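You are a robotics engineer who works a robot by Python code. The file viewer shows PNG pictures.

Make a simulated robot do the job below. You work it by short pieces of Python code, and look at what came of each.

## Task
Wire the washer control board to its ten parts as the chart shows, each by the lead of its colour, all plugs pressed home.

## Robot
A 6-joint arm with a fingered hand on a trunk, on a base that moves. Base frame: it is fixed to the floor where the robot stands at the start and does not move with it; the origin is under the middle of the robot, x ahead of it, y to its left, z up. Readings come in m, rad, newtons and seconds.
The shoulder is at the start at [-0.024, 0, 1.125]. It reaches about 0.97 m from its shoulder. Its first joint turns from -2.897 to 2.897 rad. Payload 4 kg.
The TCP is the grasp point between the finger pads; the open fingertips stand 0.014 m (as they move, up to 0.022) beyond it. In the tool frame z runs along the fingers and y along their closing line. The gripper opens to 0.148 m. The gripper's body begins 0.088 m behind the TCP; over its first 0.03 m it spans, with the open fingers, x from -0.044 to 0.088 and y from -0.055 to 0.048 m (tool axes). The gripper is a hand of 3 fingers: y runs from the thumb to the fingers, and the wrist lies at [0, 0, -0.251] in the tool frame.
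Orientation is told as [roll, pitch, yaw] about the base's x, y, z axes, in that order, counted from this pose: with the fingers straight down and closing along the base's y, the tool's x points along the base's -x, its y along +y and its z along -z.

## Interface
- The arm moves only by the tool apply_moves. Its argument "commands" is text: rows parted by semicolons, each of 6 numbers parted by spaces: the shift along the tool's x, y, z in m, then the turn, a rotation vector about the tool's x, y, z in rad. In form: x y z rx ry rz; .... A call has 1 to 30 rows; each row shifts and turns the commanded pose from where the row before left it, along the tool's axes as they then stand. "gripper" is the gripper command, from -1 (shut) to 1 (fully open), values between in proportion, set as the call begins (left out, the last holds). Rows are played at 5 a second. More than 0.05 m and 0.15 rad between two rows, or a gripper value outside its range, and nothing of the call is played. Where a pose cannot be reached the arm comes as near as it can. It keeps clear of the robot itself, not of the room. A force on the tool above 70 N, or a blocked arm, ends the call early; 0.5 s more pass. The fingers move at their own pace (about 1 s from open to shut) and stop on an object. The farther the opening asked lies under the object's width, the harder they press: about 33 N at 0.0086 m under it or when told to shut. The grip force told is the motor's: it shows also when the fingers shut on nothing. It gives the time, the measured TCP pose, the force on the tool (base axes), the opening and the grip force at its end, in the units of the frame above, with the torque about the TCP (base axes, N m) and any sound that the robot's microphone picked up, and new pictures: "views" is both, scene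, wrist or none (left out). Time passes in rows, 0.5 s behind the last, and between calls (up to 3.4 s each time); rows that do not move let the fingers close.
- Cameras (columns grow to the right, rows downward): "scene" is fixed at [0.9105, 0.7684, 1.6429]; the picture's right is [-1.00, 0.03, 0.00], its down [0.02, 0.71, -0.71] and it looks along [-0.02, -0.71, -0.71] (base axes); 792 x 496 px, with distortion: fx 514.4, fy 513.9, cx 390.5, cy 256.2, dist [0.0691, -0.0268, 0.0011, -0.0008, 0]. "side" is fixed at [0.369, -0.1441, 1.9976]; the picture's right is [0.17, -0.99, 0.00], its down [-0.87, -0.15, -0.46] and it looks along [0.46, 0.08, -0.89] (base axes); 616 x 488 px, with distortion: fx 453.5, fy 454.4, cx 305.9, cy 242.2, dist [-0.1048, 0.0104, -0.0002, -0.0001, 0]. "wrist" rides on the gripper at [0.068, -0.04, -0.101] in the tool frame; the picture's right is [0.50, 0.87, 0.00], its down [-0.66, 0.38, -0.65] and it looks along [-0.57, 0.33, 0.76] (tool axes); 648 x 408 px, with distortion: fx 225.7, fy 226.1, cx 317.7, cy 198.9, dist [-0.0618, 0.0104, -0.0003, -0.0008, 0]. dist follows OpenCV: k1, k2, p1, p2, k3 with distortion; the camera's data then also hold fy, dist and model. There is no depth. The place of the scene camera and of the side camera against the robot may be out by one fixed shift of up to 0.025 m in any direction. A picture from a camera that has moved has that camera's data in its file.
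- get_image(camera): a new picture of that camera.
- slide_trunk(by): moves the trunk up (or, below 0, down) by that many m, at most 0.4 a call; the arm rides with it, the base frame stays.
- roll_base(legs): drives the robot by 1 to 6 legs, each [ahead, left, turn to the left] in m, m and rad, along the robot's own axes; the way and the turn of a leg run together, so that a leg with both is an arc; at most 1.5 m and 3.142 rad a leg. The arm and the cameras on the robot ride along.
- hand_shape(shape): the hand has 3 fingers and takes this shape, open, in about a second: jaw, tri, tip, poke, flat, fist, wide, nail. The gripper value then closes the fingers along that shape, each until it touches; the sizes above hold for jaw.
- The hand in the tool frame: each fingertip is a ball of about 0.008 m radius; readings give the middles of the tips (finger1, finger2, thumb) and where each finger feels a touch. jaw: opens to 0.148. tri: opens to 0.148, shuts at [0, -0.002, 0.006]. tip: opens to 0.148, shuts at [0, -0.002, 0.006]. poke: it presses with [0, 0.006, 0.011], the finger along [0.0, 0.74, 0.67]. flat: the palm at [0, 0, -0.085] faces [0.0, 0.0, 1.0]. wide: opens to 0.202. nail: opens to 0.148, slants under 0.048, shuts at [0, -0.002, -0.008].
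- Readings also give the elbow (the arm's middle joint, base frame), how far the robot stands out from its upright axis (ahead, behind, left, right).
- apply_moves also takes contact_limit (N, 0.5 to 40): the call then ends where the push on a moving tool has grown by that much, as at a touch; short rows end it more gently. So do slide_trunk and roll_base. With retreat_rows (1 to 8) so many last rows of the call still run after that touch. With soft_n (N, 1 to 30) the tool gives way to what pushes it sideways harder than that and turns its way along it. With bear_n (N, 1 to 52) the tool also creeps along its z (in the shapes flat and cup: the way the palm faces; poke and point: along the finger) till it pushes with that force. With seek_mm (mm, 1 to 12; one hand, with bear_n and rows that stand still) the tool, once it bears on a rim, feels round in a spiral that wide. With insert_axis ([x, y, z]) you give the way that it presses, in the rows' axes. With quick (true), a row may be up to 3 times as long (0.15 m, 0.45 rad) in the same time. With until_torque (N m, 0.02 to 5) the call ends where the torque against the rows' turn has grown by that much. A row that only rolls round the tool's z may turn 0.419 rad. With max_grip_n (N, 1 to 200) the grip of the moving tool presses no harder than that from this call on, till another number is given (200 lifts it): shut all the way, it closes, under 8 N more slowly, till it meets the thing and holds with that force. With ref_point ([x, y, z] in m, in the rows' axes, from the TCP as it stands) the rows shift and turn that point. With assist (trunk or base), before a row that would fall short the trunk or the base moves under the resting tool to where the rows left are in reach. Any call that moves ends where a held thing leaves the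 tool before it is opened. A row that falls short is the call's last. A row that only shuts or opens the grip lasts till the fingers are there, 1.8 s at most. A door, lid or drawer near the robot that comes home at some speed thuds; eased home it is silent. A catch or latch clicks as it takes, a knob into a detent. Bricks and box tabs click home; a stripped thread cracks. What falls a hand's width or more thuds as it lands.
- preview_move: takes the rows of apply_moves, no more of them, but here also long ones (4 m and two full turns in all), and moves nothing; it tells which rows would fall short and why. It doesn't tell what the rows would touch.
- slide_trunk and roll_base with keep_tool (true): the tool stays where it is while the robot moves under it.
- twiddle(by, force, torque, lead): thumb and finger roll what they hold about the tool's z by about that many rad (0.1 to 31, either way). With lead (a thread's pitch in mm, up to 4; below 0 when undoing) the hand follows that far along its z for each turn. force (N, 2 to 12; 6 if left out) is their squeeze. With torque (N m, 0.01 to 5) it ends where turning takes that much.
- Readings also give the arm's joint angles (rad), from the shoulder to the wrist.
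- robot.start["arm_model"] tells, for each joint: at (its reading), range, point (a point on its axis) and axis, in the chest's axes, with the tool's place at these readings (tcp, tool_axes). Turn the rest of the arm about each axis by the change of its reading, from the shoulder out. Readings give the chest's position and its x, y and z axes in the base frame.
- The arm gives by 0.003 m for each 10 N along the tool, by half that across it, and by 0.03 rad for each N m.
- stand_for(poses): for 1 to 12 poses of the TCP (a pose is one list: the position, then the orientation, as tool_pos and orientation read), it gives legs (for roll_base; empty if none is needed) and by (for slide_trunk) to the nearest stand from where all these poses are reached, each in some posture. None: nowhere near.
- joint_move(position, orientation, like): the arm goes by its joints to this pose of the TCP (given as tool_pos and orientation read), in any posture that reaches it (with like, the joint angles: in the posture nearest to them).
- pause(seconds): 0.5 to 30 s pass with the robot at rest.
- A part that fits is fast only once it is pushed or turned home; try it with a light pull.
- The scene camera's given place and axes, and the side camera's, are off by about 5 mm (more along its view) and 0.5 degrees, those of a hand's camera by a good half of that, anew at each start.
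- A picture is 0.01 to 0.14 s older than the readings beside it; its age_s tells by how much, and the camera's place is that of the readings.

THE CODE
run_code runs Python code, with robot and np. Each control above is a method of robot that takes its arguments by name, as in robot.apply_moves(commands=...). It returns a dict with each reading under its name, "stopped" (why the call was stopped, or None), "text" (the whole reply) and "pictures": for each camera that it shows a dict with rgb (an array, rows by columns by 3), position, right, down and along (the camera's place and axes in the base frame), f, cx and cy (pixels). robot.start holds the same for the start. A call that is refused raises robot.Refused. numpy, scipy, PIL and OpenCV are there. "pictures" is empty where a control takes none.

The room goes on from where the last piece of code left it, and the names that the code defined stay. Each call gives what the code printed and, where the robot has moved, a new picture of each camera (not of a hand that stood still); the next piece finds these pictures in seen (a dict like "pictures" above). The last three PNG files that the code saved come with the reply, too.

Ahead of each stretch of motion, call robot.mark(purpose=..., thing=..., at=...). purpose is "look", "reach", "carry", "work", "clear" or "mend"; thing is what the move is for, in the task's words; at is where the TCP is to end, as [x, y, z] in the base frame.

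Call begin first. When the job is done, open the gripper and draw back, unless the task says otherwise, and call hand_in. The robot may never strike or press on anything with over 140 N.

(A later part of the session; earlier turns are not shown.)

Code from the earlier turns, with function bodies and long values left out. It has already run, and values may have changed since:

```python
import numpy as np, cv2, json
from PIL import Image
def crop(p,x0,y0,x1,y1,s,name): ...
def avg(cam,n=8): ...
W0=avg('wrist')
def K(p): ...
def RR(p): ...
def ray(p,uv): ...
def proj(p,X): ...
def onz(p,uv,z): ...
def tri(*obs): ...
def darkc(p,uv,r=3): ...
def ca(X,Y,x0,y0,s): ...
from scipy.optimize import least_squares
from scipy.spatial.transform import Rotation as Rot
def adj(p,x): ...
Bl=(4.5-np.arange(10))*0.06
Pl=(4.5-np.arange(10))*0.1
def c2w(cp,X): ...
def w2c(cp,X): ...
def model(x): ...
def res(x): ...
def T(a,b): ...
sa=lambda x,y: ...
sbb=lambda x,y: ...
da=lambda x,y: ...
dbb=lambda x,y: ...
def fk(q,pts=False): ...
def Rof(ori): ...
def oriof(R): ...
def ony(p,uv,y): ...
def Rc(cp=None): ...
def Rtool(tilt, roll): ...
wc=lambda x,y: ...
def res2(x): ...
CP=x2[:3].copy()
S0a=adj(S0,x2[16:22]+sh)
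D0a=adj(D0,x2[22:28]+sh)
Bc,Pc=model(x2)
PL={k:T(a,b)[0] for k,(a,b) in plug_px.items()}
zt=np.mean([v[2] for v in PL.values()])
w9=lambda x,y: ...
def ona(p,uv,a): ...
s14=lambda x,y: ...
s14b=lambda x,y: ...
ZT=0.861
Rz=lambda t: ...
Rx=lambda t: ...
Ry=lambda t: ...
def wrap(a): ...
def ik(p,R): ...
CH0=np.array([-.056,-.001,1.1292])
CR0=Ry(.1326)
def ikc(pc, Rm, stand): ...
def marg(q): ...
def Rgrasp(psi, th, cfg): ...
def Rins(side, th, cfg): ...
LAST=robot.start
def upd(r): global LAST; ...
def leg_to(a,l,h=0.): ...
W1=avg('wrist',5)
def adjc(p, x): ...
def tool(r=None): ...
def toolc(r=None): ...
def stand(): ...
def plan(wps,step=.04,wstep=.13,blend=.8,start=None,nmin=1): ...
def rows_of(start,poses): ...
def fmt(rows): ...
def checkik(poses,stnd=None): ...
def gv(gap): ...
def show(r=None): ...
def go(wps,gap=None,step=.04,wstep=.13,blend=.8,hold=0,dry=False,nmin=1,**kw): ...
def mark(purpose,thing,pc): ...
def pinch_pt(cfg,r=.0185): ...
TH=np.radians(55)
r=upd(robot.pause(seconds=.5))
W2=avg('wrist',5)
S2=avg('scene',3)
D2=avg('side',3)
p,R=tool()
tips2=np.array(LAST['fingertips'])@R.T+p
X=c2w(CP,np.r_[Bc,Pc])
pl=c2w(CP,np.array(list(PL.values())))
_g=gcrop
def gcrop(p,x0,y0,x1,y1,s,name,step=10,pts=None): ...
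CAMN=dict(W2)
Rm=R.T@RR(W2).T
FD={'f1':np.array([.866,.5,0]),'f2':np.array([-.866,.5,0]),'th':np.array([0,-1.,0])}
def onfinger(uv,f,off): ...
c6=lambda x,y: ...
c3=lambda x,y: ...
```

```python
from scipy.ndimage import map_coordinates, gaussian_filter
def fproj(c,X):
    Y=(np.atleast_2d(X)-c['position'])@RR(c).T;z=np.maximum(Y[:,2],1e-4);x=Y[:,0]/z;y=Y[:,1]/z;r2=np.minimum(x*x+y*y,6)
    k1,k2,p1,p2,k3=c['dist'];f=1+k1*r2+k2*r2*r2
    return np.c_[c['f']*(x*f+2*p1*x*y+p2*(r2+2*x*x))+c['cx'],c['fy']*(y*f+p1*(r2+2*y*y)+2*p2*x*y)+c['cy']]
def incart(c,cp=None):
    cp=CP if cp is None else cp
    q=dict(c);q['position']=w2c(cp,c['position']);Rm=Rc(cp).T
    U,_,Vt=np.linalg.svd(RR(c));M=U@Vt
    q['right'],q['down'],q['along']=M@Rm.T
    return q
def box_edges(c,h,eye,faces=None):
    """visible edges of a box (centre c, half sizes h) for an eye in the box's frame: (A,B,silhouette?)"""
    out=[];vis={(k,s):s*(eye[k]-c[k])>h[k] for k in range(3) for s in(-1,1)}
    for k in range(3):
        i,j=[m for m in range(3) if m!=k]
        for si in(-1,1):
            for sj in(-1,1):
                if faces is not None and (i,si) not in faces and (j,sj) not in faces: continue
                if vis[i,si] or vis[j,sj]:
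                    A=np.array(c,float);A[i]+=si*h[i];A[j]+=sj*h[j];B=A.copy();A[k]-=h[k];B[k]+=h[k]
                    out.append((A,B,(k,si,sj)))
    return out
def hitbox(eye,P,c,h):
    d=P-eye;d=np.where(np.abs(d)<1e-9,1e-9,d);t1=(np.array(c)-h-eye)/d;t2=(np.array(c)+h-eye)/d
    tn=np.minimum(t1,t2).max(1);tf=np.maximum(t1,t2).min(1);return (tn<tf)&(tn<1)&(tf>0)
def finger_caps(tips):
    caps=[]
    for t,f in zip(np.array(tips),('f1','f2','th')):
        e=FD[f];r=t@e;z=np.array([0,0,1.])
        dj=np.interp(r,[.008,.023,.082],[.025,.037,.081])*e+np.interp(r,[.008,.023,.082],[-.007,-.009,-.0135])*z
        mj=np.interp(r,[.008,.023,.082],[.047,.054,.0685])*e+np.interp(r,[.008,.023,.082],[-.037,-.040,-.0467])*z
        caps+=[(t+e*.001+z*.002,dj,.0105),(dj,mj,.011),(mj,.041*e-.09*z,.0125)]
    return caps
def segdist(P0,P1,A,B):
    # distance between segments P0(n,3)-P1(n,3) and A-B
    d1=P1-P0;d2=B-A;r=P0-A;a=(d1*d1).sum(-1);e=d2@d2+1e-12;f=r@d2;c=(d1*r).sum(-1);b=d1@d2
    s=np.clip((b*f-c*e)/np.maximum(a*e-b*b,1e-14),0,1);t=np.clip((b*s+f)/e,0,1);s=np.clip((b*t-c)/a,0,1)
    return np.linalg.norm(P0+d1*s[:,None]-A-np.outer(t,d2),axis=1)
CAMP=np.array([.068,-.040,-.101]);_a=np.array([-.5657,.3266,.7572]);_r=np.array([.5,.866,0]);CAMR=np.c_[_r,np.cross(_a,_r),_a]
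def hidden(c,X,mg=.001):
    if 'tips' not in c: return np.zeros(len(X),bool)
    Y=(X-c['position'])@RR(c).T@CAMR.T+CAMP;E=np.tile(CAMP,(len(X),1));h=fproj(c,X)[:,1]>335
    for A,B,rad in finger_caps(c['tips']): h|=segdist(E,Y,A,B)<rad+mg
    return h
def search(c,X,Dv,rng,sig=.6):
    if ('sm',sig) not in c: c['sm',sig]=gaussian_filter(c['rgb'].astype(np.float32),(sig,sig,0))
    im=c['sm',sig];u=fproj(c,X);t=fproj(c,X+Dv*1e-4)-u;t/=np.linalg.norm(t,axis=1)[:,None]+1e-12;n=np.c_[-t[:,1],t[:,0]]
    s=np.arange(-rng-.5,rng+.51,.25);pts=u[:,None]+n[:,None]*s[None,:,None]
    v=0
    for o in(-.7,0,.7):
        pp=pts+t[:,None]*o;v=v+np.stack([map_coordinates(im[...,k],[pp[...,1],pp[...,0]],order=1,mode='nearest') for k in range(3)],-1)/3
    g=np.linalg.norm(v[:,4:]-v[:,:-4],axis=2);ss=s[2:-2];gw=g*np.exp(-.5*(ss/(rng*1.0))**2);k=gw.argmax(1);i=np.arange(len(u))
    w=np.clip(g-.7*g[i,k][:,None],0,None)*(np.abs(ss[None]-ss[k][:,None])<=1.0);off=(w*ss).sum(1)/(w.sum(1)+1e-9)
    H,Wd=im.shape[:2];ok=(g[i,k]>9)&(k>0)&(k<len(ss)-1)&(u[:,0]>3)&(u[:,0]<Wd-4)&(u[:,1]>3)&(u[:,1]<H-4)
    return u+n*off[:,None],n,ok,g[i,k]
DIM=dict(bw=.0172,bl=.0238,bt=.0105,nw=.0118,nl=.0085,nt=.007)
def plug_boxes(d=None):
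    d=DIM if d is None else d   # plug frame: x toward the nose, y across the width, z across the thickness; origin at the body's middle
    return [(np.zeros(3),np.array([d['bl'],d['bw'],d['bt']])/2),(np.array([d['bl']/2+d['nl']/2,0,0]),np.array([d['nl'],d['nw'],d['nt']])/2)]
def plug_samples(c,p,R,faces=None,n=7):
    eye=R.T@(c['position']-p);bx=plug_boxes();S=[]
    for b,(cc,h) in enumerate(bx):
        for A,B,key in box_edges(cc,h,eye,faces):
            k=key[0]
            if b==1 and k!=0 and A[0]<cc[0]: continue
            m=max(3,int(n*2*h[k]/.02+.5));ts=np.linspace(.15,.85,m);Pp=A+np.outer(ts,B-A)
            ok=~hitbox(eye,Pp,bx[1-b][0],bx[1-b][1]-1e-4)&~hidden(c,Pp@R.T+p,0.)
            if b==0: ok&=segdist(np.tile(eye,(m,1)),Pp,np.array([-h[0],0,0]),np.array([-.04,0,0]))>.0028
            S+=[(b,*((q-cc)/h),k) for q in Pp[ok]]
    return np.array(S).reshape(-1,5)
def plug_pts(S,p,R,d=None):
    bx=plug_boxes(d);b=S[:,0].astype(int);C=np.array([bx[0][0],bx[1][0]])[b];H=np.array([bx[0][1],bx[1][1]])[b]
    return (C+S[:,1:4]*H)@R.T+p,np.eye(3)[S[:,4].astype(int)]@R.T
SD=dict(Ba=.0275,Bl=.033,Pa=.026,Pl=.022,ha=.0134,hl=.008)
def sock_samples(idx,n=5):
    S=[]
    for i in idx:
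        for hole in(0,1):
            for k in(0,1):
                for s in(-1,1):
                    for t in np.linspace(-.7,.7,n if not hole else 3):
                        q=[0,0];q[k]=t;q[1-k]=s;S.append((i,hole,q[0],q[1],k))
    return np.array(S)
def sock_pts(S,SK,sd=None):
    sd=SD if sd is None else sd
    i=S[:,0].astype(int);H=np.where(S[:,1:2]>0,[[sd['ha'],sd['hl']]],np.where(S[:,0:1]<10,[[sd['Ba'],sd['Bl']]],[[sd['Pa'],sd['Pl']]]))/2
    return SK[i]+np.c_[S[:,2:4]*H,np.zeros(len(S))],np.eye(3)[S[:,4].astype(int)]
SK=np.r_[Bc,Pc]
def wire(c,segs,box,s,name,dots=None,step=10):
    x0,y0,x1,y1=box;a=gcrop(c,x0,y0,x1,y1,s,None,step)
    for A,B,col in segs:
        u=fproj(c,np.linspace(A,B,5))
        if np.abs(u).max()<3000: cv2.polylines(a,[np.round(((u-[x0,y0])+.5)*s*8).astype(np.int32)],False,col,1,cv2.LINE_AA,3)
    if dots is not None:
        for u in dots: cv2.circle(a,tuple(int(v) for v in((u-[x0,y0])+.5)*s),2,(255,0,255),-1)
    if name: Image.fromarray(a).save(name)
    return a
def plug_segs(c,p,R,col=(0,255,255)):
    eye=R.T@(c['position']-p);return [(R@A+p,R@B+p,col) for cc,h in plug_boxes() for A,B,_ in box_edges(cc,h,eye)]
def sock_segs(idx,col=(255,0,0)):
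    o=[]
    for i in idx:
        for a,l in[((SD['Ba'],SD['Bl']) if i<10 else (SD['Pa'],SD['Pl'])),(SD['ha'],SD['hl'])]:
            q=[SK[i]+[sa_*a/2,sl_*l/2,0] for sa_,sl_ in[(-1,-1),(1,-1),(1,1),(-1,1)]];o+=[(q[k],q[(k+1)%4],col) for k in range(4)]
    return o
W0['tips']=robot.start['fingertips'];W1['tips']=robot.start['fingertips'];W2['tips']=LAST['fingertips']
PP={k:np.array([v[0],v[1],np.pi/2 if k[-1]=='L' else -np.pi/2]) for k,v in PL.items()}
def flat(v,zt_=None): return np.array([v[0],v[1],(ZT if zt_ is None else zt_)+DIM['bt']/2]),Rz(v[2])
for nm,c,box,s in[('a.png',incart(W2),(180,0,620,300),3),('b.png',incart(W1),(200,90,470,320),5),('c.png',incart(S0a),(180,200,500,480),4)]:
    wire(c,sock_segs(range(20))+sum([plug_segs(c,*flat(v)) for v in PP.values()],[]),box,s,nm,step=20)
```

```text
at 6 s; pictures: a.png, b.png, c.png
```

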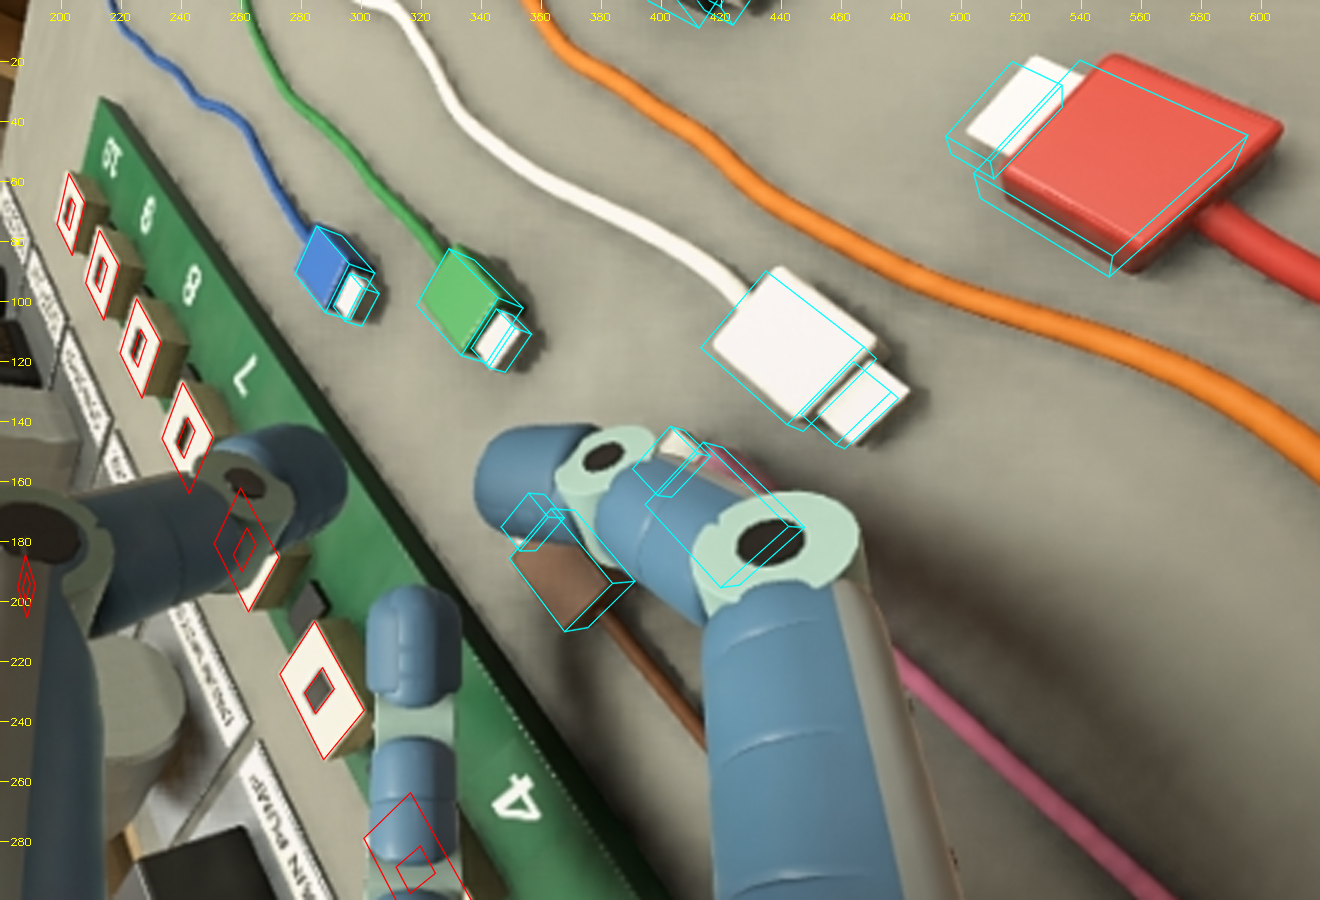

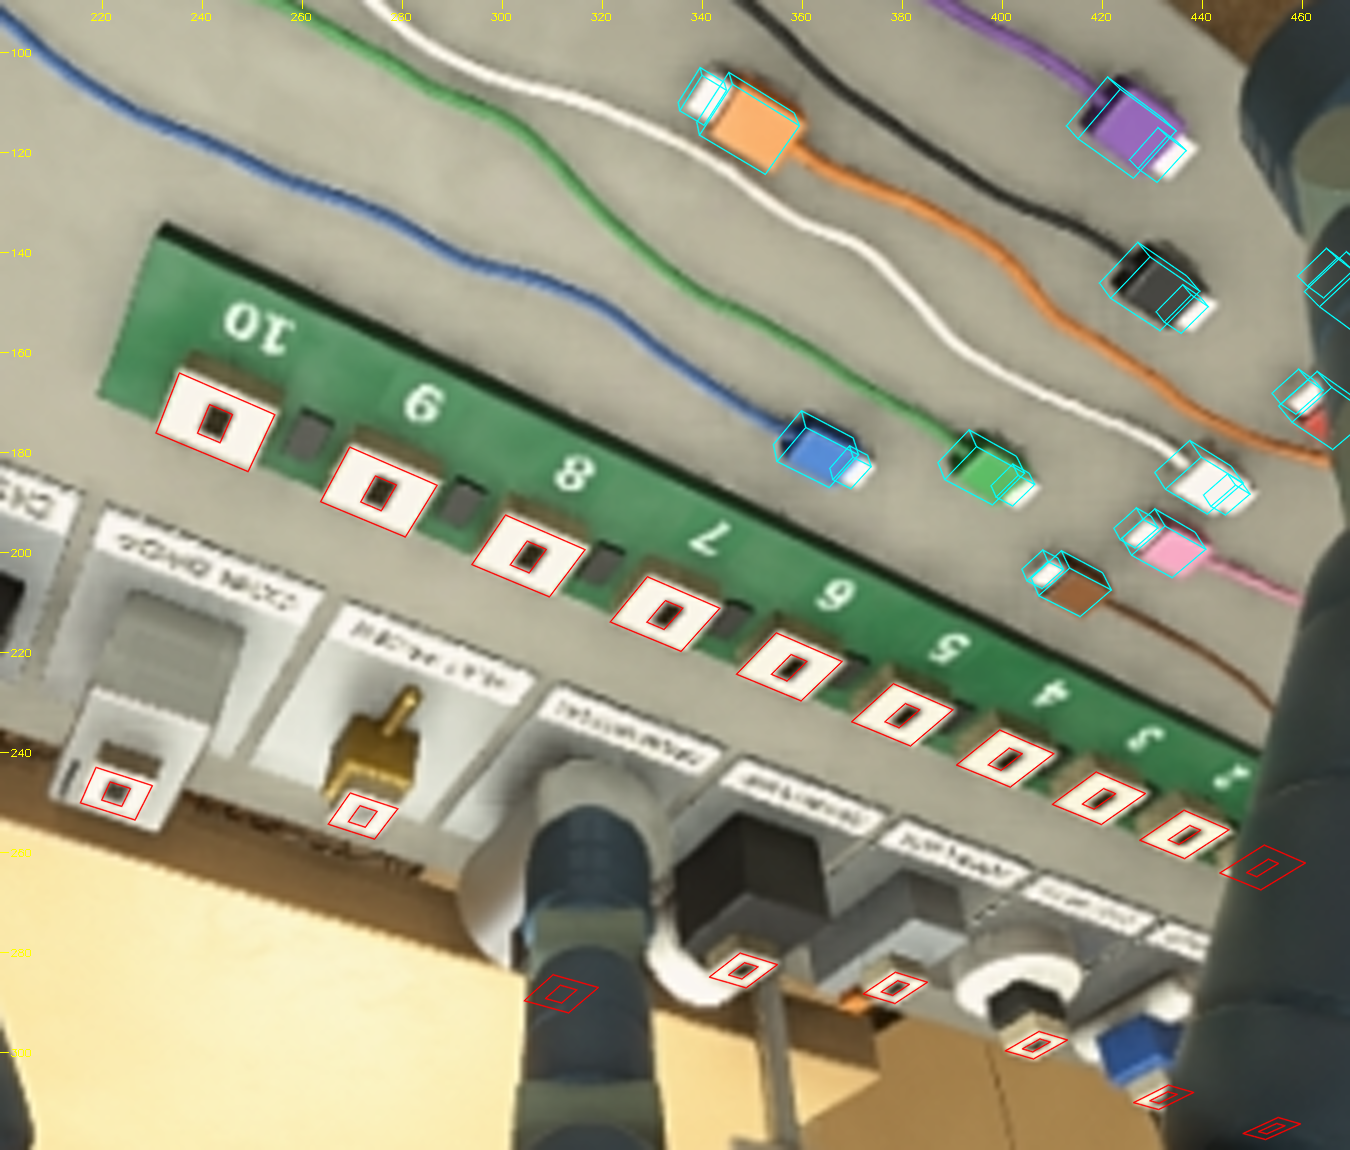

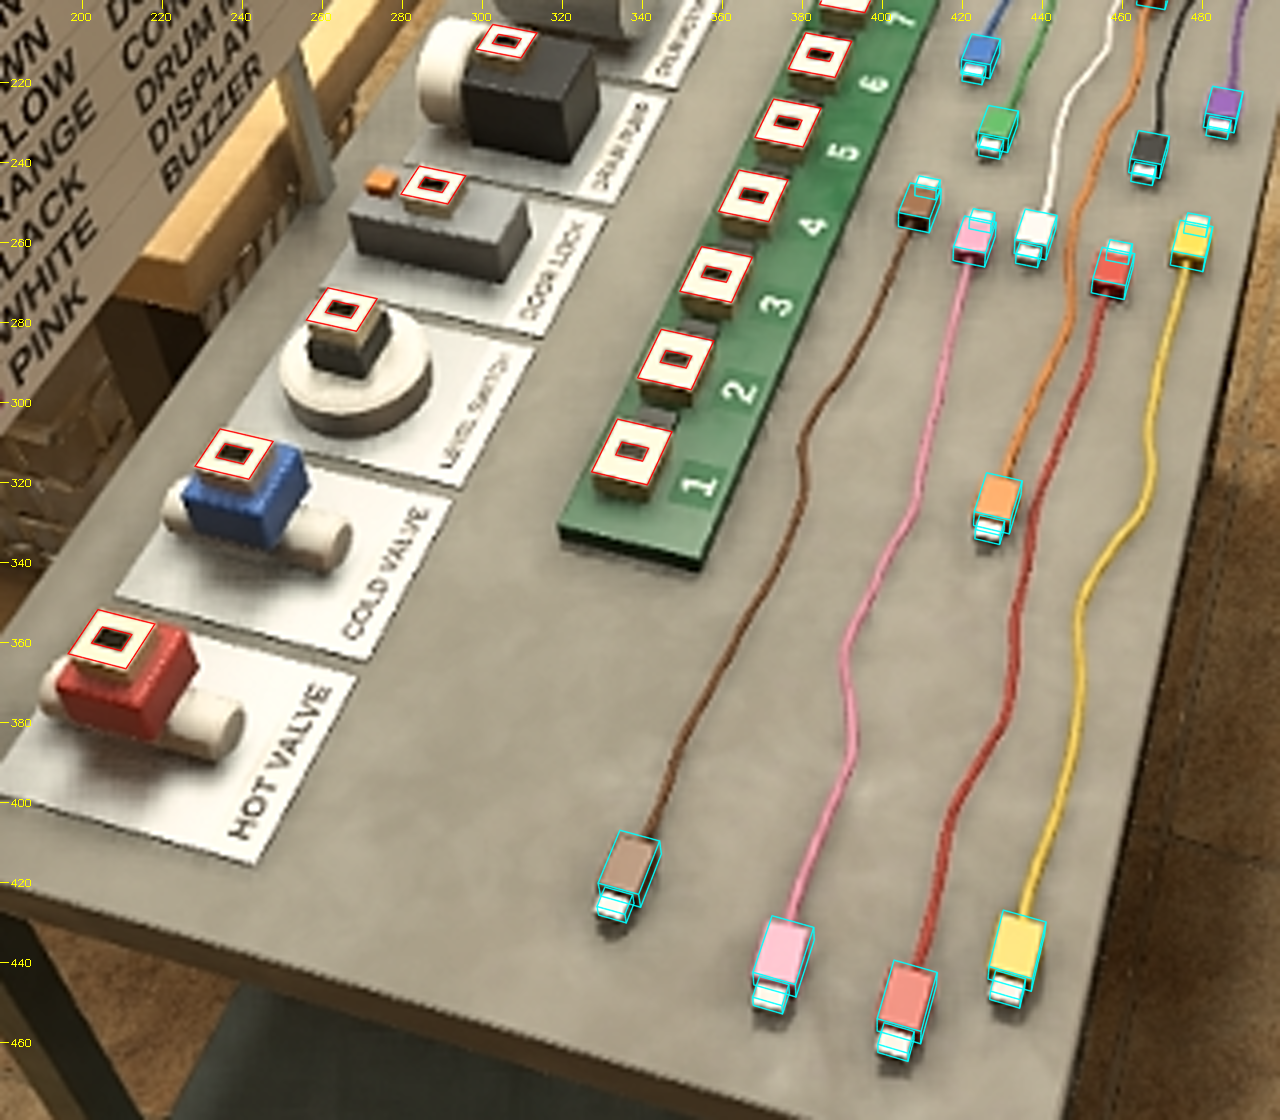

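```python
names=list(PP);dk=list(DIM);sk_=list(SD)
VIEWS=[S0a,D0a,W0,W1,W2]
VS={0:(list(range(20)),names),1:(list(range(20)),names),2:([0,1,2,3,4,5,18,19],['purpleR','blueR','blackR','greenR','purpleL']),
    3:([1,2,3,4,5,6,7,8,9,12,13,14,17],['blueL','greenL','whiteL','blackL','purpleL','orangeR','brownR','pinkR','blueR','greenR','whiteR']),
    4:([4,6,7,8,9],['blueL','greenL','whiteL','redR','brownR'])}
def unpack(x):
    cp=x[:3];SKx=np.r_[np.c_[np.zeros(10),Bl,np.full(10,x[3])],np.c_[np.full(10,x[4]),Pl,x[5:15]]];z=x[15]
    d=dict(zip(dk,x[16:22]));sd=dict(zip(sk_,x[22:28]));he=x[28:34];cv=x[34:64].reshape(5,6);pp=x[64:].reshape(-1,3)
    cams=[incart(adjc(v,cv[i]+(he if i>=2 else 0)),cp) for i,v in enumerate(VIEWS)]
    return cp,SKx,z,d,sd,he,cv,pp,cams
xb=np.r_[CP,Bc[0,2],Pc[0,0],Pc[:,2],ZT,[DIM[k] for k in dk],[SD[k] for k in sk_],np.zeros(36),np.array([PP[k] for k in names]).ravel()]
xb[64+3*names.index('redR'):][:2]+=[-.001,.002]
xb0=xb.copy()
for v in VIEWS: v['sm',.6]=gaussian_filter(v['rgb'].astype(np.float32),(.6,.6,0))
for it,rg in enumerate([1.,.8,.6,.5]):
    cp,SKx,z,d,sd,he,cv,pp,cams=unpack(xb);DIM.update(d);SD.update(sd);OB=[]
    for vi,c in enumerate(cams):
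        S=sock_samples(VS[vi][0]);Xp,Dv=sock_pts(S,SKx);u,n,ok,g=search(c,Xp,Dv,1.5);ok&=~hidden(c,Xp)
        if vi<3: ok&=S[:,1]==0
        OB.append((vi,-1,S[ok],u[ok],n[ok]))
        for k in VS[vi][1]:
            j=names.index(k);pz=(np.r_[pp[j,:2],z+d['bt']/2],Rz(pp[j,2]));S=plug_samples(c,*pz,faces=[(2,1)] if vi in(1,3) else None,n=4)
            if not len(S): continue
            if vi<2: S=S[S[:,0]==0]
            Xp,Dv=plug_pts(S,*pz);sc=c['f']/np.linalg.norm(pz[0]-c['position']);u,n,ok,g=search(c,Xp,Dv,max(1.3,rg*.003*sc*(1.5 if k=='redR' else 1)))
            OB.append((vi,j,S[ok],u[ok],n[ok]))
    def rb(x):
        cp,SKx,z,d,sd,he,cv,pp,cams=unpack(x);o=[]
        for vi,j,S,u,n in OB:
            Xp=sock_pts(S,SKx,sd)[0] if j<0 else plug_pts(S,np.r_[pp[j,:2],z+d['bt']/2],Rz(pp[j,2]),d)[0]
            e=((fproj(cams[vi],Xp)-u)*n).sum(1)/(.35 if j<0 else .5);o.append(np.sign(e)*np.sqrt(2*np.log1p(e*e/2)))
        pri=np.r_[he[:3]/.002,he[3:]/.004,(cv[:2,:3]/.01).ravel(),(cv[:2,3:]/.01).ravel(),(cv[2:,:3]/.0007).ravel(),(cv[2:,3:]/.002).ravel(),(x[66::3]-xb0[66::3])/.03]
        return np.r_[np.concatenate(o),pri]
    o=least_squares(rb,xb,x_scale=1e-3,max_nfev=12);xb=o.x;print(it,len(o.fun),np.sqrt(np.mean(o.fun**2)))
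cp,SKx,z,d,sd,he,cv,pp,cams=unpack(xb);print(cp,SKx[0],SKx[10:,2],SKx[10,0],'ZT',z,'\n',{k:round(v,4) for k,v in {**d,**sd}.items()},'\n',he,'\n',cv,'\n',pp)
DIM.update(d);SD.update(sd);CP=cp.copy();SK=SKx;ZT=z;HE=he.copy();PP={k:pp[j].copy() for j,k in enumerate(names)};SC,DC=cams[:2]
wire(cams[4],sock_segs(range(20))+sum([plug_segs(cams[4],*flat(v)) for v in PP.values()],[]),(180,0,620,300),3,'a.png',step=20)
wire(cams[2],sum([plug_segs(cams[2],*flat(v)) for v in PP.values()],[]),(15,80,125,180),9,'b.png',step=20);
```

```text
0 3084 0.7230417529491513
1 3113 0.6602784358506993
2 3108 0.6385623669944199
3 3106 0.6294125724552885
[ 0.8883 -0.1002 -0.3296] [0.     0.27   0.8849] [0.9253 0.9254 0.9155 0.9067 0.9224 0.9607 0.9049 0.9308 0.9165 0.9045] 0.15338496504782737 ZT 0.859780022932514 
 {'bw': np.float64(0.0173), 'bl': np.float64(0.0232), 'bt': np.float64(0.012), 'nw': np.float64(0.0119), 'nl': np.float64(0.0094), 'nt': np.float64(0.0064), 'Ba': np.float64(0.0281), 'Bl': np.float64(0.0343), 'Pa': np.float64(0.0267), 'Pl': np.float64(0.0246), 'ha': np.float64(0.0131), 'hl': np.float64(0.0082)} 
 [ 0.0021  0.0004  0.0008  0.0003  0.0007 -0.0006] 
 [[-0.0031 -0.0006 -0.0044 -0.0022  0.0036 -0.0029]
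 [-0.0038 -0.0002 -0.0005 -0.      0.0007  0.0018]
 [ 0.0005 -0.0002 -0.0011 -0.      0.0017  0.0014]
 [-0.0001 -0.0001  0.001   0.001  -0.0014 -0.0009]
 [-0.0002  0.0003  0.0002 -0.0009 -0.0001 -0.0007]] 
 [[-0.0698  0.4594  1.5765]
 [-0.1396  0.4764  1.6401]
 [-0.1906  0.4797  1.6105]
 [-0.2269  0.4478  1.5975]
 [-0.1686  0.2382  1.5886]
 [-0.0811  0.0548 -1.5907]
 [-0.1166  0.0733 -1.5306]
 [-0.191   0.0761 -1.5675]
 [-0.2267  0.0438 -1.5483]
 [-0.1464  0.0584  1.5778]
 [-0.1077 -0.0169  1.513 ]
 [-0.083  -0.0757  1.5713]
 [-0.1927 -0.0198  1.5792]
 [-0.226  -0.0679  1.5722]
 [-0.1684 -0.1659 -1.5607]
 [-0.1463 -0.3456 -1.5634]
 [-0.1361 -0.42   -1.6251]
 [-0.0829 -0.48   -1.5682]
 [-0.1867 -0.424  -1.555 ]
 [-0.2262 -0.4726 -1.5544]]
at 6 s; pictures: a.png, b.png
```

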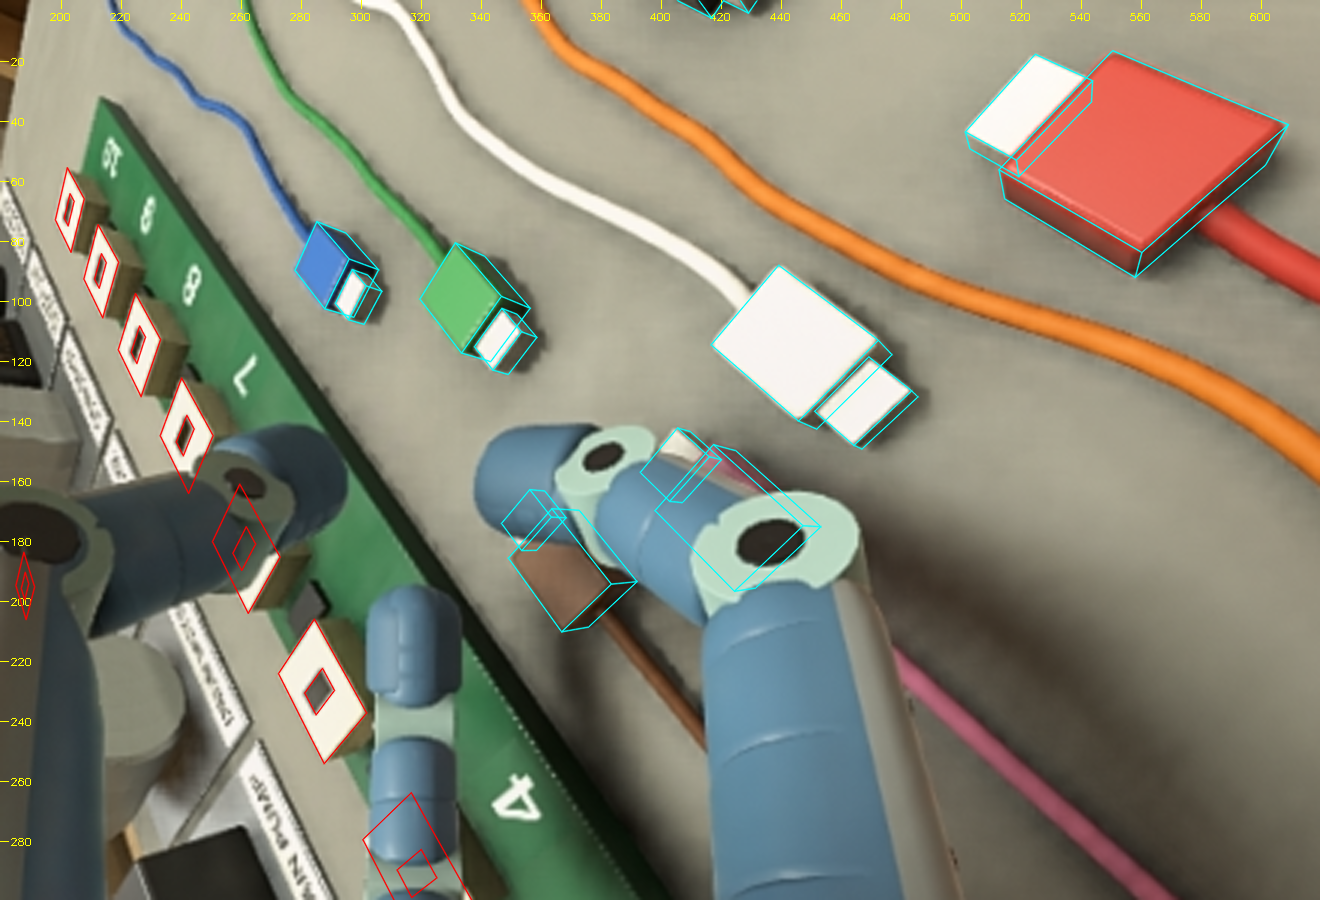

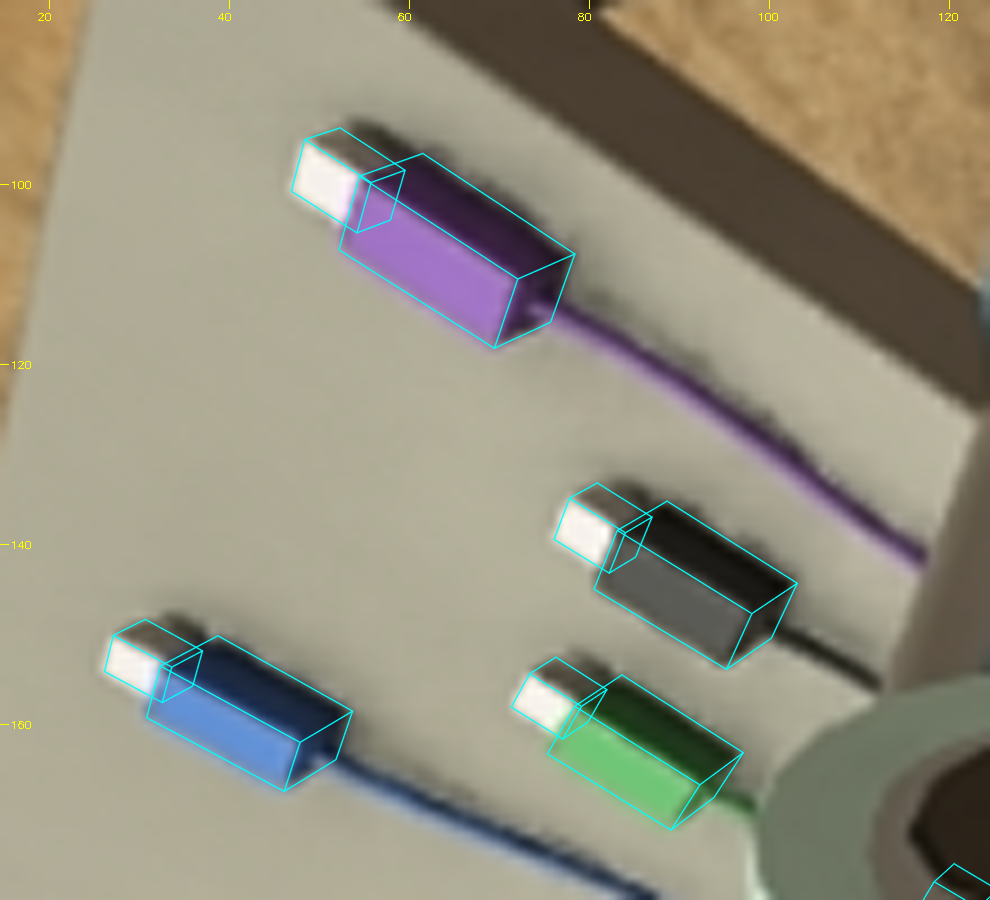

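```python
HE=np.array([.001,.0003,.0005,.0003,.0005,-.0005])
DIM.update(bw=.0174,bl=.0234,bt=.0118,nw=.0119,nl=.0092,nt=.0066)
CAL=[]
def wview(n=3):
    c=avg('wrist',n);raw=dict(c);c=incart(adjc(c,HE));c['tips']=LAST['fingertips'];c['raw']=raw;c['tool']=toolc();CAL.append(c);return c
def fview(cam,n=3):
    c=dict(SC if cam=='scene' else DC);c={k:v for k,v in c.items() if isinstance(k,str)};c['rgb']=avg(cam,n)['rgb'];return c
def robust(e): return np.sign(e)*np.sqrt(2*np.log1p(e*e/2))
def fit_flat(cs,v,rngs=(.003,.002,.001,.001),verbose=True):
    v=np.array(v,float);v0=v.copy();cs=cs if isinstance(cs,list) else [cs]
    for rg in rngs:
        OB=[]
        for c in cs:
            pz=flat(v);S=plug_samples(c,*pz)
            if not len(S): continue
            Xp,Dv=plug_pts(S,*pz);sc=c['f']/np.linalg.norm(pz[0]-c['position']);u,n,ok,g=search(c,Xp,Dv,max(1.3,rg*sc));OB.append((c,S[ok],u[ok],n[ok]))
        def f(x): return np.r_[np.concatenate([robust(((fproj(c,plug_pts(S,*flat(x))[0])-u)*n).sum(1)/max(.5,rg*400)) for c,S,u,n in OB]),(x-v0)/[.01,.01,.3]]
        o=least_squares(f,v,x_scale=[1e-3,1e-3,.05]);v=o.x
    if verbose: print('flat fit',v,'moved',v-v0,'n',len(o.fun),'rms %.2f'%np.sqrt(np.mean(o.fun**2)))
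    return v
def around(c,P3,half,s,name,segs=(),dots=None):
    u=fproj(c,P3)[0];H,Wd=c['rgb'].shape[:2];x0=int(np.clip(u[0]-half,0,Wd-2*half));y0=int(np.clip(u[1]-half,0,H-2*half))
    return wire(c,segs,(x0,y0,x0+2*half,y0+2*half),s,name,dots)
BACK=.004
def grasp_pose(v,th,cfg,h=.0085,r=.0196,back=None):
    R=Rgrasp(v[2],th,cfg);f=np.array([np.cos(v[2]),np.sin(v[2]),0])
    return np.array([v[0],v[1],ZT+h])-f*(BACK if back is None else back)-R@pinch_pt(cfg,r),R
pg,Rg=grasp_pose(PP['brownL'],TH,0);hov=pg-Rg[:,2]*.04+[0,0,.005]
p,R=toolc()
mark('reach','brown lead, left plug',hov)
r=go([(np.array([-.078,.24,.96]),Rgrasp(np.pi/2,0,0)@Rz(0)),(hov,Rg)],gap=.034,dry=True);print(Rgrasp(np.pi/2,0,0),R)
```

```text
33 rows margin -0.06 reach 0.550 jump 6.05
[[ 1. -0.  0.]
 [-0. -1.  0.]
 [ 0.  0. -1.]] [[-1.     -0.0015  0.0021]
 [-0.0026  0.5727 -0.8198]
 [ 0.     -0.8198 -0.5727]]
at 6 s; pictures: none, as the robot has not moved
```

```python
def fkc(q,stnd=None):
    stnd=stand() if stnd is None else stnd
    Rb=Rz(stnd[2]);C=Rb@CR0;o=np.array([stnd[0],stnd[1],0])+Rb@CH0;p,R=fk(q);return C@p+o,C@R
def jpath(via,Rend,n=12,t0=0.,t1=1.,start=None):
    """positions via (list); orientation follows the joints between t0 and t1 of the way"""
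    p0,R0=toolc() if start is None else start
    qa=ikc(p0,R0,stand())[0][0];sb_,d=ikc(np.array(via[-1]),Rend,stand());assert sb_,'out of reach %.3f'%d;qb=sb_[0]
    Pw=np.array([p0]+[np.array(v,float) for v in via]);s=np.r_[0,np.cumsum(np.linalg.norm(np.diff(Pw,axis=0),axis=1))];s/=s[-1]
    ts=np.unique(np.round(np.r_[np.linspace(0,1,n+1)[1:],s[1:],[t for t in(t0,t1) if t>0]],6));out=[]
    for t in ts:
        u=np.clip((t-t0)/(t1-t0),0,1);R=R0 if u<=0 else Rend if u>=1 else fkc(qa+(qb-qa)*u)[1]
        out.append((np.array([np.interp(t,s,Pw[:,k]) for k in range(3)]),R))
    return out
def hand_pts(r=.025):
    tp=[FD[f]*r+[0,0,.006] for f in('f1','f2','th')];o=[]
    for A,B,rad in finger_caps(tp): o+=[(A+(B-A)*t,rad-.002) for t in(0,.33,.66)]
    for a in np.arange(6)*np.pi/3: o+=[(np.array([.04*np.sin(a),.04*np.cos(a),-.10]),.014)]
    o+=[(np.array([.075,-.044,-.108]),.018),(np.array([0,0,-.14]),.04),(np.array([0,0,-.19]),.045),(np.array([0,0,-.25]),.065)]
    return np.array([q[0] for q in o]),np.array([q[1] for q in o])
def obstacles():
    O={'table':([0,0,ZT-.05],[.25,.53,.05]),'board':([-.012,0,ZT+.006],[.035,.31,.006]),'chart':([.23,.30,1.125],[.006,.21,.15]),'postR':([.236,.13,.93],[.008,.008,.08]),'postL':([.236,.472,.93],[.008,.008,.08])}
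    hs=[(.04,.018),(.04,.018),(.031,.031),(.042,.018),(.045,.028),(.04,.038),(.016,.015),(.037,.02),(.02,.035),(.023,.023)]
    for i in range(20):
        O['sock%d'%i]=(SK[i]-[0,0,.008],[.014,.017 if i<10 else .0125,.008])
        if i>=10: h=(SK[i,2]-(.022 if i in(12,15) else .008)-ZT)/2;O['part%d'%i]=([SK[i,0],SK[i,1],ZT+h],[*hs[i-10],h])
        if i in DONE: O['plug%d'%i]=(SK[i]+[0,0,.012],[.009,.006,.012])
    return O
DONE={}
def clearance(poses,r=.025,k=3):
    H,rad=hand_pts(r);O=obstacles();best={}
    for n,(p,R) in enumerate(poses):
        Xh=H@R.T+p
        for nm,(c,h) in O.items():
            d=np.linalg.norm(np.maximum(np.abs(Xh-c)-h,0),axis=1)-rad;j=d.argmin()
            if nm not in best or d[j]<best[nm][0]: best[nm]=(round(float(d[j]),4),n,int(j))
    return sorted([(v,nm) for nm,v in best.items()])[:k]
wps=jpath([[-.085,.12,.965],[-.08,.36,.965],hov],Rg,t0=.05,t1=.92)
ps=go(wps,dry=True,step=.045,wstep=.14);print(clearance(ps));print(np.array([R[:,2] for p,R in ps[::3]]))
print(robot.preview_move(commands=fmt(rows_of(toolc(),ps)[:30]))['text'])
```

```text
26 rows margin 0.37 reach 0.648 jump 0.15
[((0.0242, 25, 0), 'table'), ((0.0354, 0, 9), 'board'), ((0.0386, 0, 13), 'sock3')]
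[[-0.0011 -0.8183 -0.5748]
 [-0.2521 -0.6399 -0.726 ]
 [-0.4428 -0.3912 -0.8068]
 [-0.5486 -0.1047 -0.8295]
 [-0.5648  0.1807 -0.8052]
 [-0.4995  0.4333 -0.7502]
 [-0.3657  0.632  -0.6832]
 [-0.186   0.7626 -0.6196]
 [-0.0047  0.8191 -0.5736]]
every row is in reach
fingertips at the last pose, as now bent (base frame): [[0.977, 0.318, 0.892], [0.941, 0.33, 0.892], [0.965, 0.343, 0.92]]
at 6 s; pictures: scene, wrist, side
```

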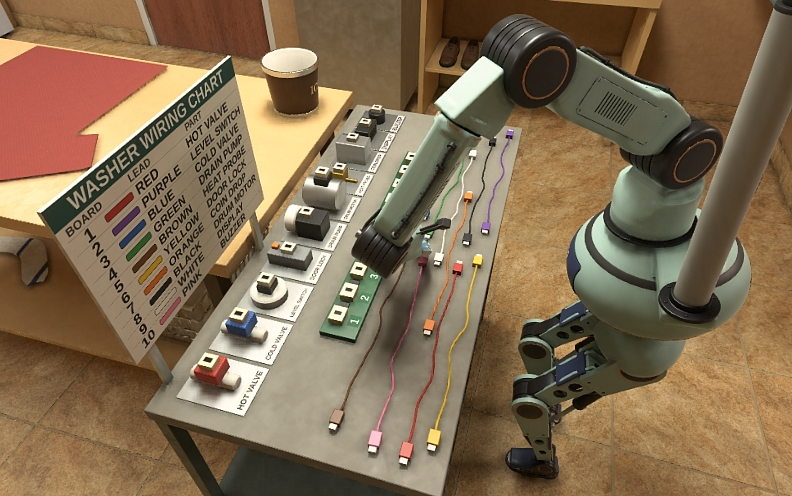

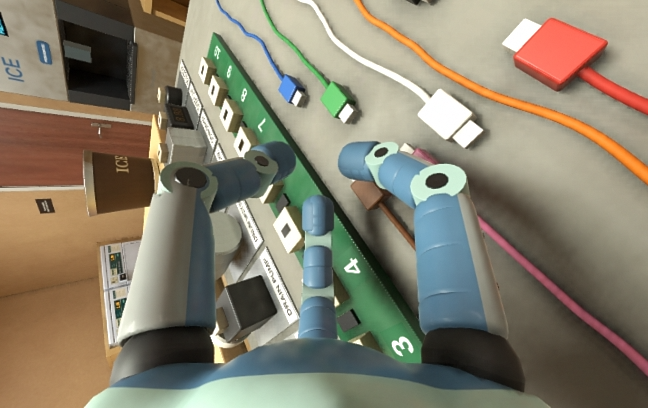

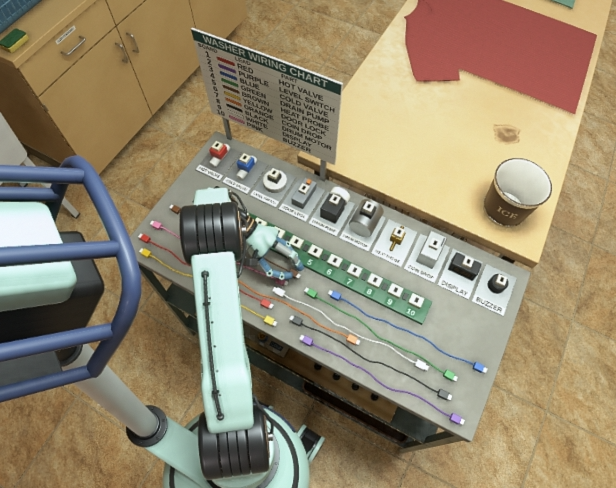

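```python
mark('reach','brown lead, left plug',hov)
r=go(wps,gap=.034,step=.045,wstep=.14,hold=1)
c=wview();v=fit_flat(c,PP['brownL'])
around(c,flat(v)[0],70,7,'a.png',plug_segs(c,*flat(v)))
def mount(c):
    p,R=c['tool'];q=incart(c['raw']);return R.T@(q['position']-p),Rot.from_matrix(R.T@RR(q).T@CAMR.T).as_rotvec()
print(mount(c))
```

```text
27 rows margin 0.37 reach 0.648 jump 0.15
t 11.5 tcp [-0.0698  0.4257  0.9057] F [-0.7246 -0.3535 -0.6   ] M [-0.0413  0.0281  0.01  ] gap 0.0334 grip 0.0 stopped None
    fingertips: [[0.0212, 0.0117, 0.0058], [-0.0213, 0.0113, 0.0055], [0.0003, -0.0253, 0.0069]]
    joints allow a turn about the tool's z of: [2.269, -3.665]
    err mm [-0.1806  2.388  -1.9922] rad [-0.0019 -0.001   0.0033]
flat fit [-0.0712  0.4588  1.4455] moved [-0.0014 -0.0006 -0.131 ] n 22 rms 0.74
(array([ 0.0684, -0.0395, -0.1008]), array([ 0.0002, -0.0005,  0.0003]))
at 11 s; pictures: scene, wrist, side, a.png
```

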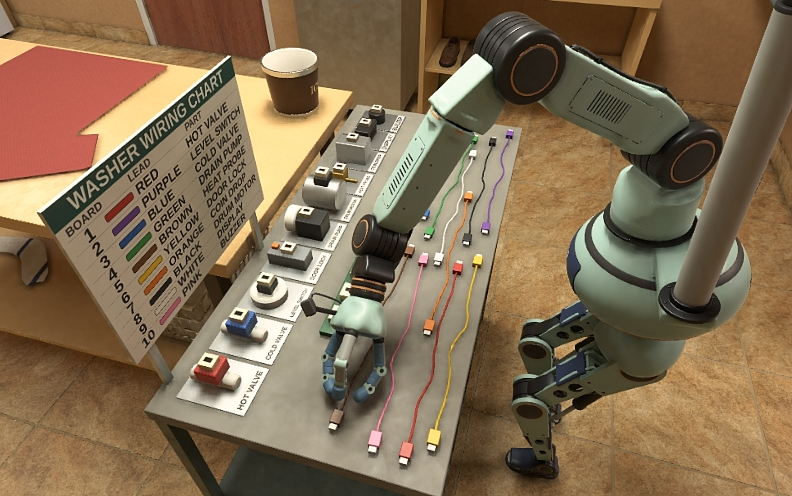

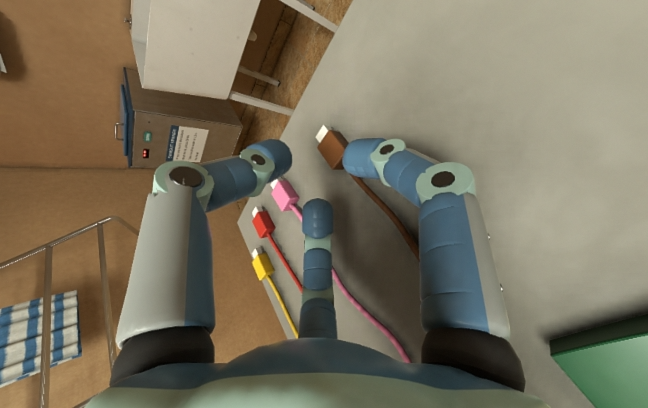

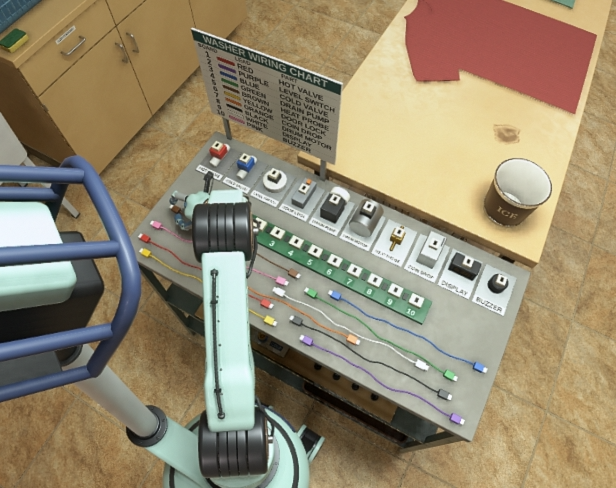

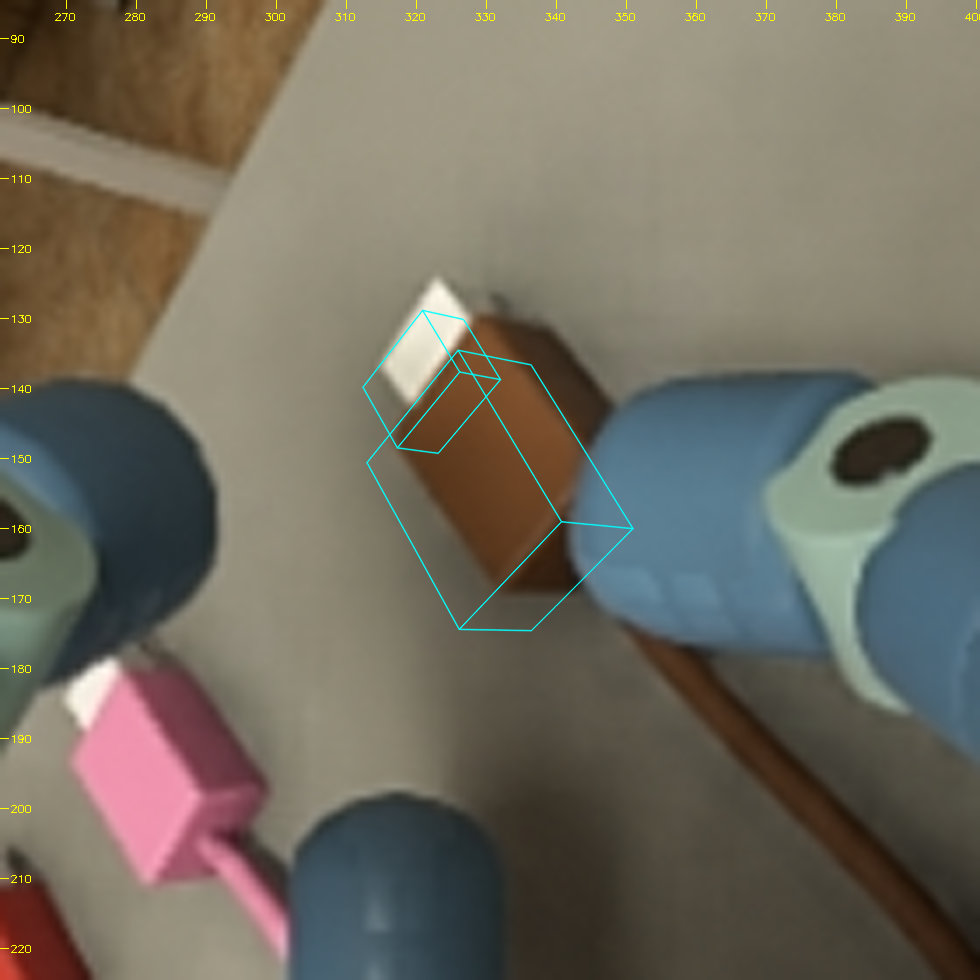

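```python
def grads(c,sig=1.0):
    if ('g',sig) not in c:
        im=np.sqrt(c['rgb'].astype(np.float32)/255)*255
        c['g',sig]=(np.stack([gaussian_filter(im[...,k],sig,order=(0,1)) for k in range(3)],-1),np.stack([gaussian_filter(im[...,k],sig,order=(1,0)) for k in range(3)],-1))
    return c['g',sig]
def escore(c,Xs,Ds,sig=1.0,cap=14):
    """Xs,Ds: (m,n,3) -> score per hypothesis"""
    m,n=Xs.shape[:2];Xf=Xs.reshape(-1,3);u=fproj(c,Xf);t=fproj(c,Xf+Ds.reshape(-1,3)*1e-4)-u;t/=np.linalg.norm(t,axis=1)[:,None]+1e-12
    gx,gy=grads(c,sig);H,Wd=gx.shape[:2];ui=np.clip(np.round(u[:,0]).astype(int),0,Wd-1);vi=np.clip(np.round(u[:,1]).astype(int),0,H-1)
    a,b=gx[vi,ui],gy[vi,ui];gn=np.linalg.norm(-a*t[:,1:2]+b*t[:,0:1],axis=1);gt=np.linalg.norm(a*t[:,0:1]+b*t[:,1:2],axis=1)
    s=np.clip(gn-1.5*gt,0,cap)
    if 'tips' in c:
        if 'fmask' not in c:
            yy,xx=np.mgrid[0:H:2,0:Wd:2];nn=cv2.undistortPoints(np.c_[xx.ravel(),yy.ravel()].astype(np.float64).reshape(-1,1,2),K(c),np.array(c['dist'],float)).reshape(-1,2)
            dd=np.c_[nn,np.ones(len(nn))]@RR(c);c['fmask']=hidden(c,c['position']+dd*.3,0.).reshape(yy.shape)
        s=np.where(c['fmask'][vi//2,ui//2],cap*.25,s)
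    return s.reshape(m,n).mean(1)
def bare(c): return {k:v for k,v in c.items() if k!='tips'}
def coarse_flat(c,v,dx=.008,dpsi=.3,stp=.001):
    pz=flat(v);S=plug_samples(bare(c),*pz);best=(-1,None);g=np.arange(-dx,dx+1e-9,stp);G=np.array([(a,b,0) for a in g for b in g])
    for ps in np.arange(-dpsi,dpsi+1e-9,.05):
        Xp,Dv=plug_pts(S,*flat([v[0],v[1],v[2]+ps]));sc=escore(c,Xp[None]+G[:,None],np.broadcast_to(Dv,(len(G),)+Dv.shape));j=sc.argmax()
        if sc[j]>best[0]: best=(sc[j],np.array([v[0]+G[j,0],v[1]+G[j,1],v[2]+ps]))
    return best[1]
def find_flat(c,v,dx=.008,dpsi=.3):
    w=fit_flat(c,coarse_flat(c,v,dx,dpsi),rngs=(.0015,.001,.001),verbose=False);print('flat',w,'moved',w-v);return w
vs={k:find_flat(c,PP[k],dpsi=.15) for k in('brownL','pinkL','redL','yellowL')}
wire(c,sum([plug_segs(c,*flat(v)) for v in vs.values()],[]),(235,110,385,300),6,'a.png');
```

```text
flat [-0.0656  0.4584  1.5397] moved [ 0.0043 -0.001  -0.0368]
flat [-0.1369  0.4759  1.6488] moved [ 0.0027 -0.0005  0.0087]
flat [-0.189   0.4797  1.5782] moved [ 0.0016 -0.     -0.0323]
flat [-0.2256  0.4475  1.5837] moved [ 0.0013 -0.0002 -0.0137]
at 11 s; pictures: a.png
```

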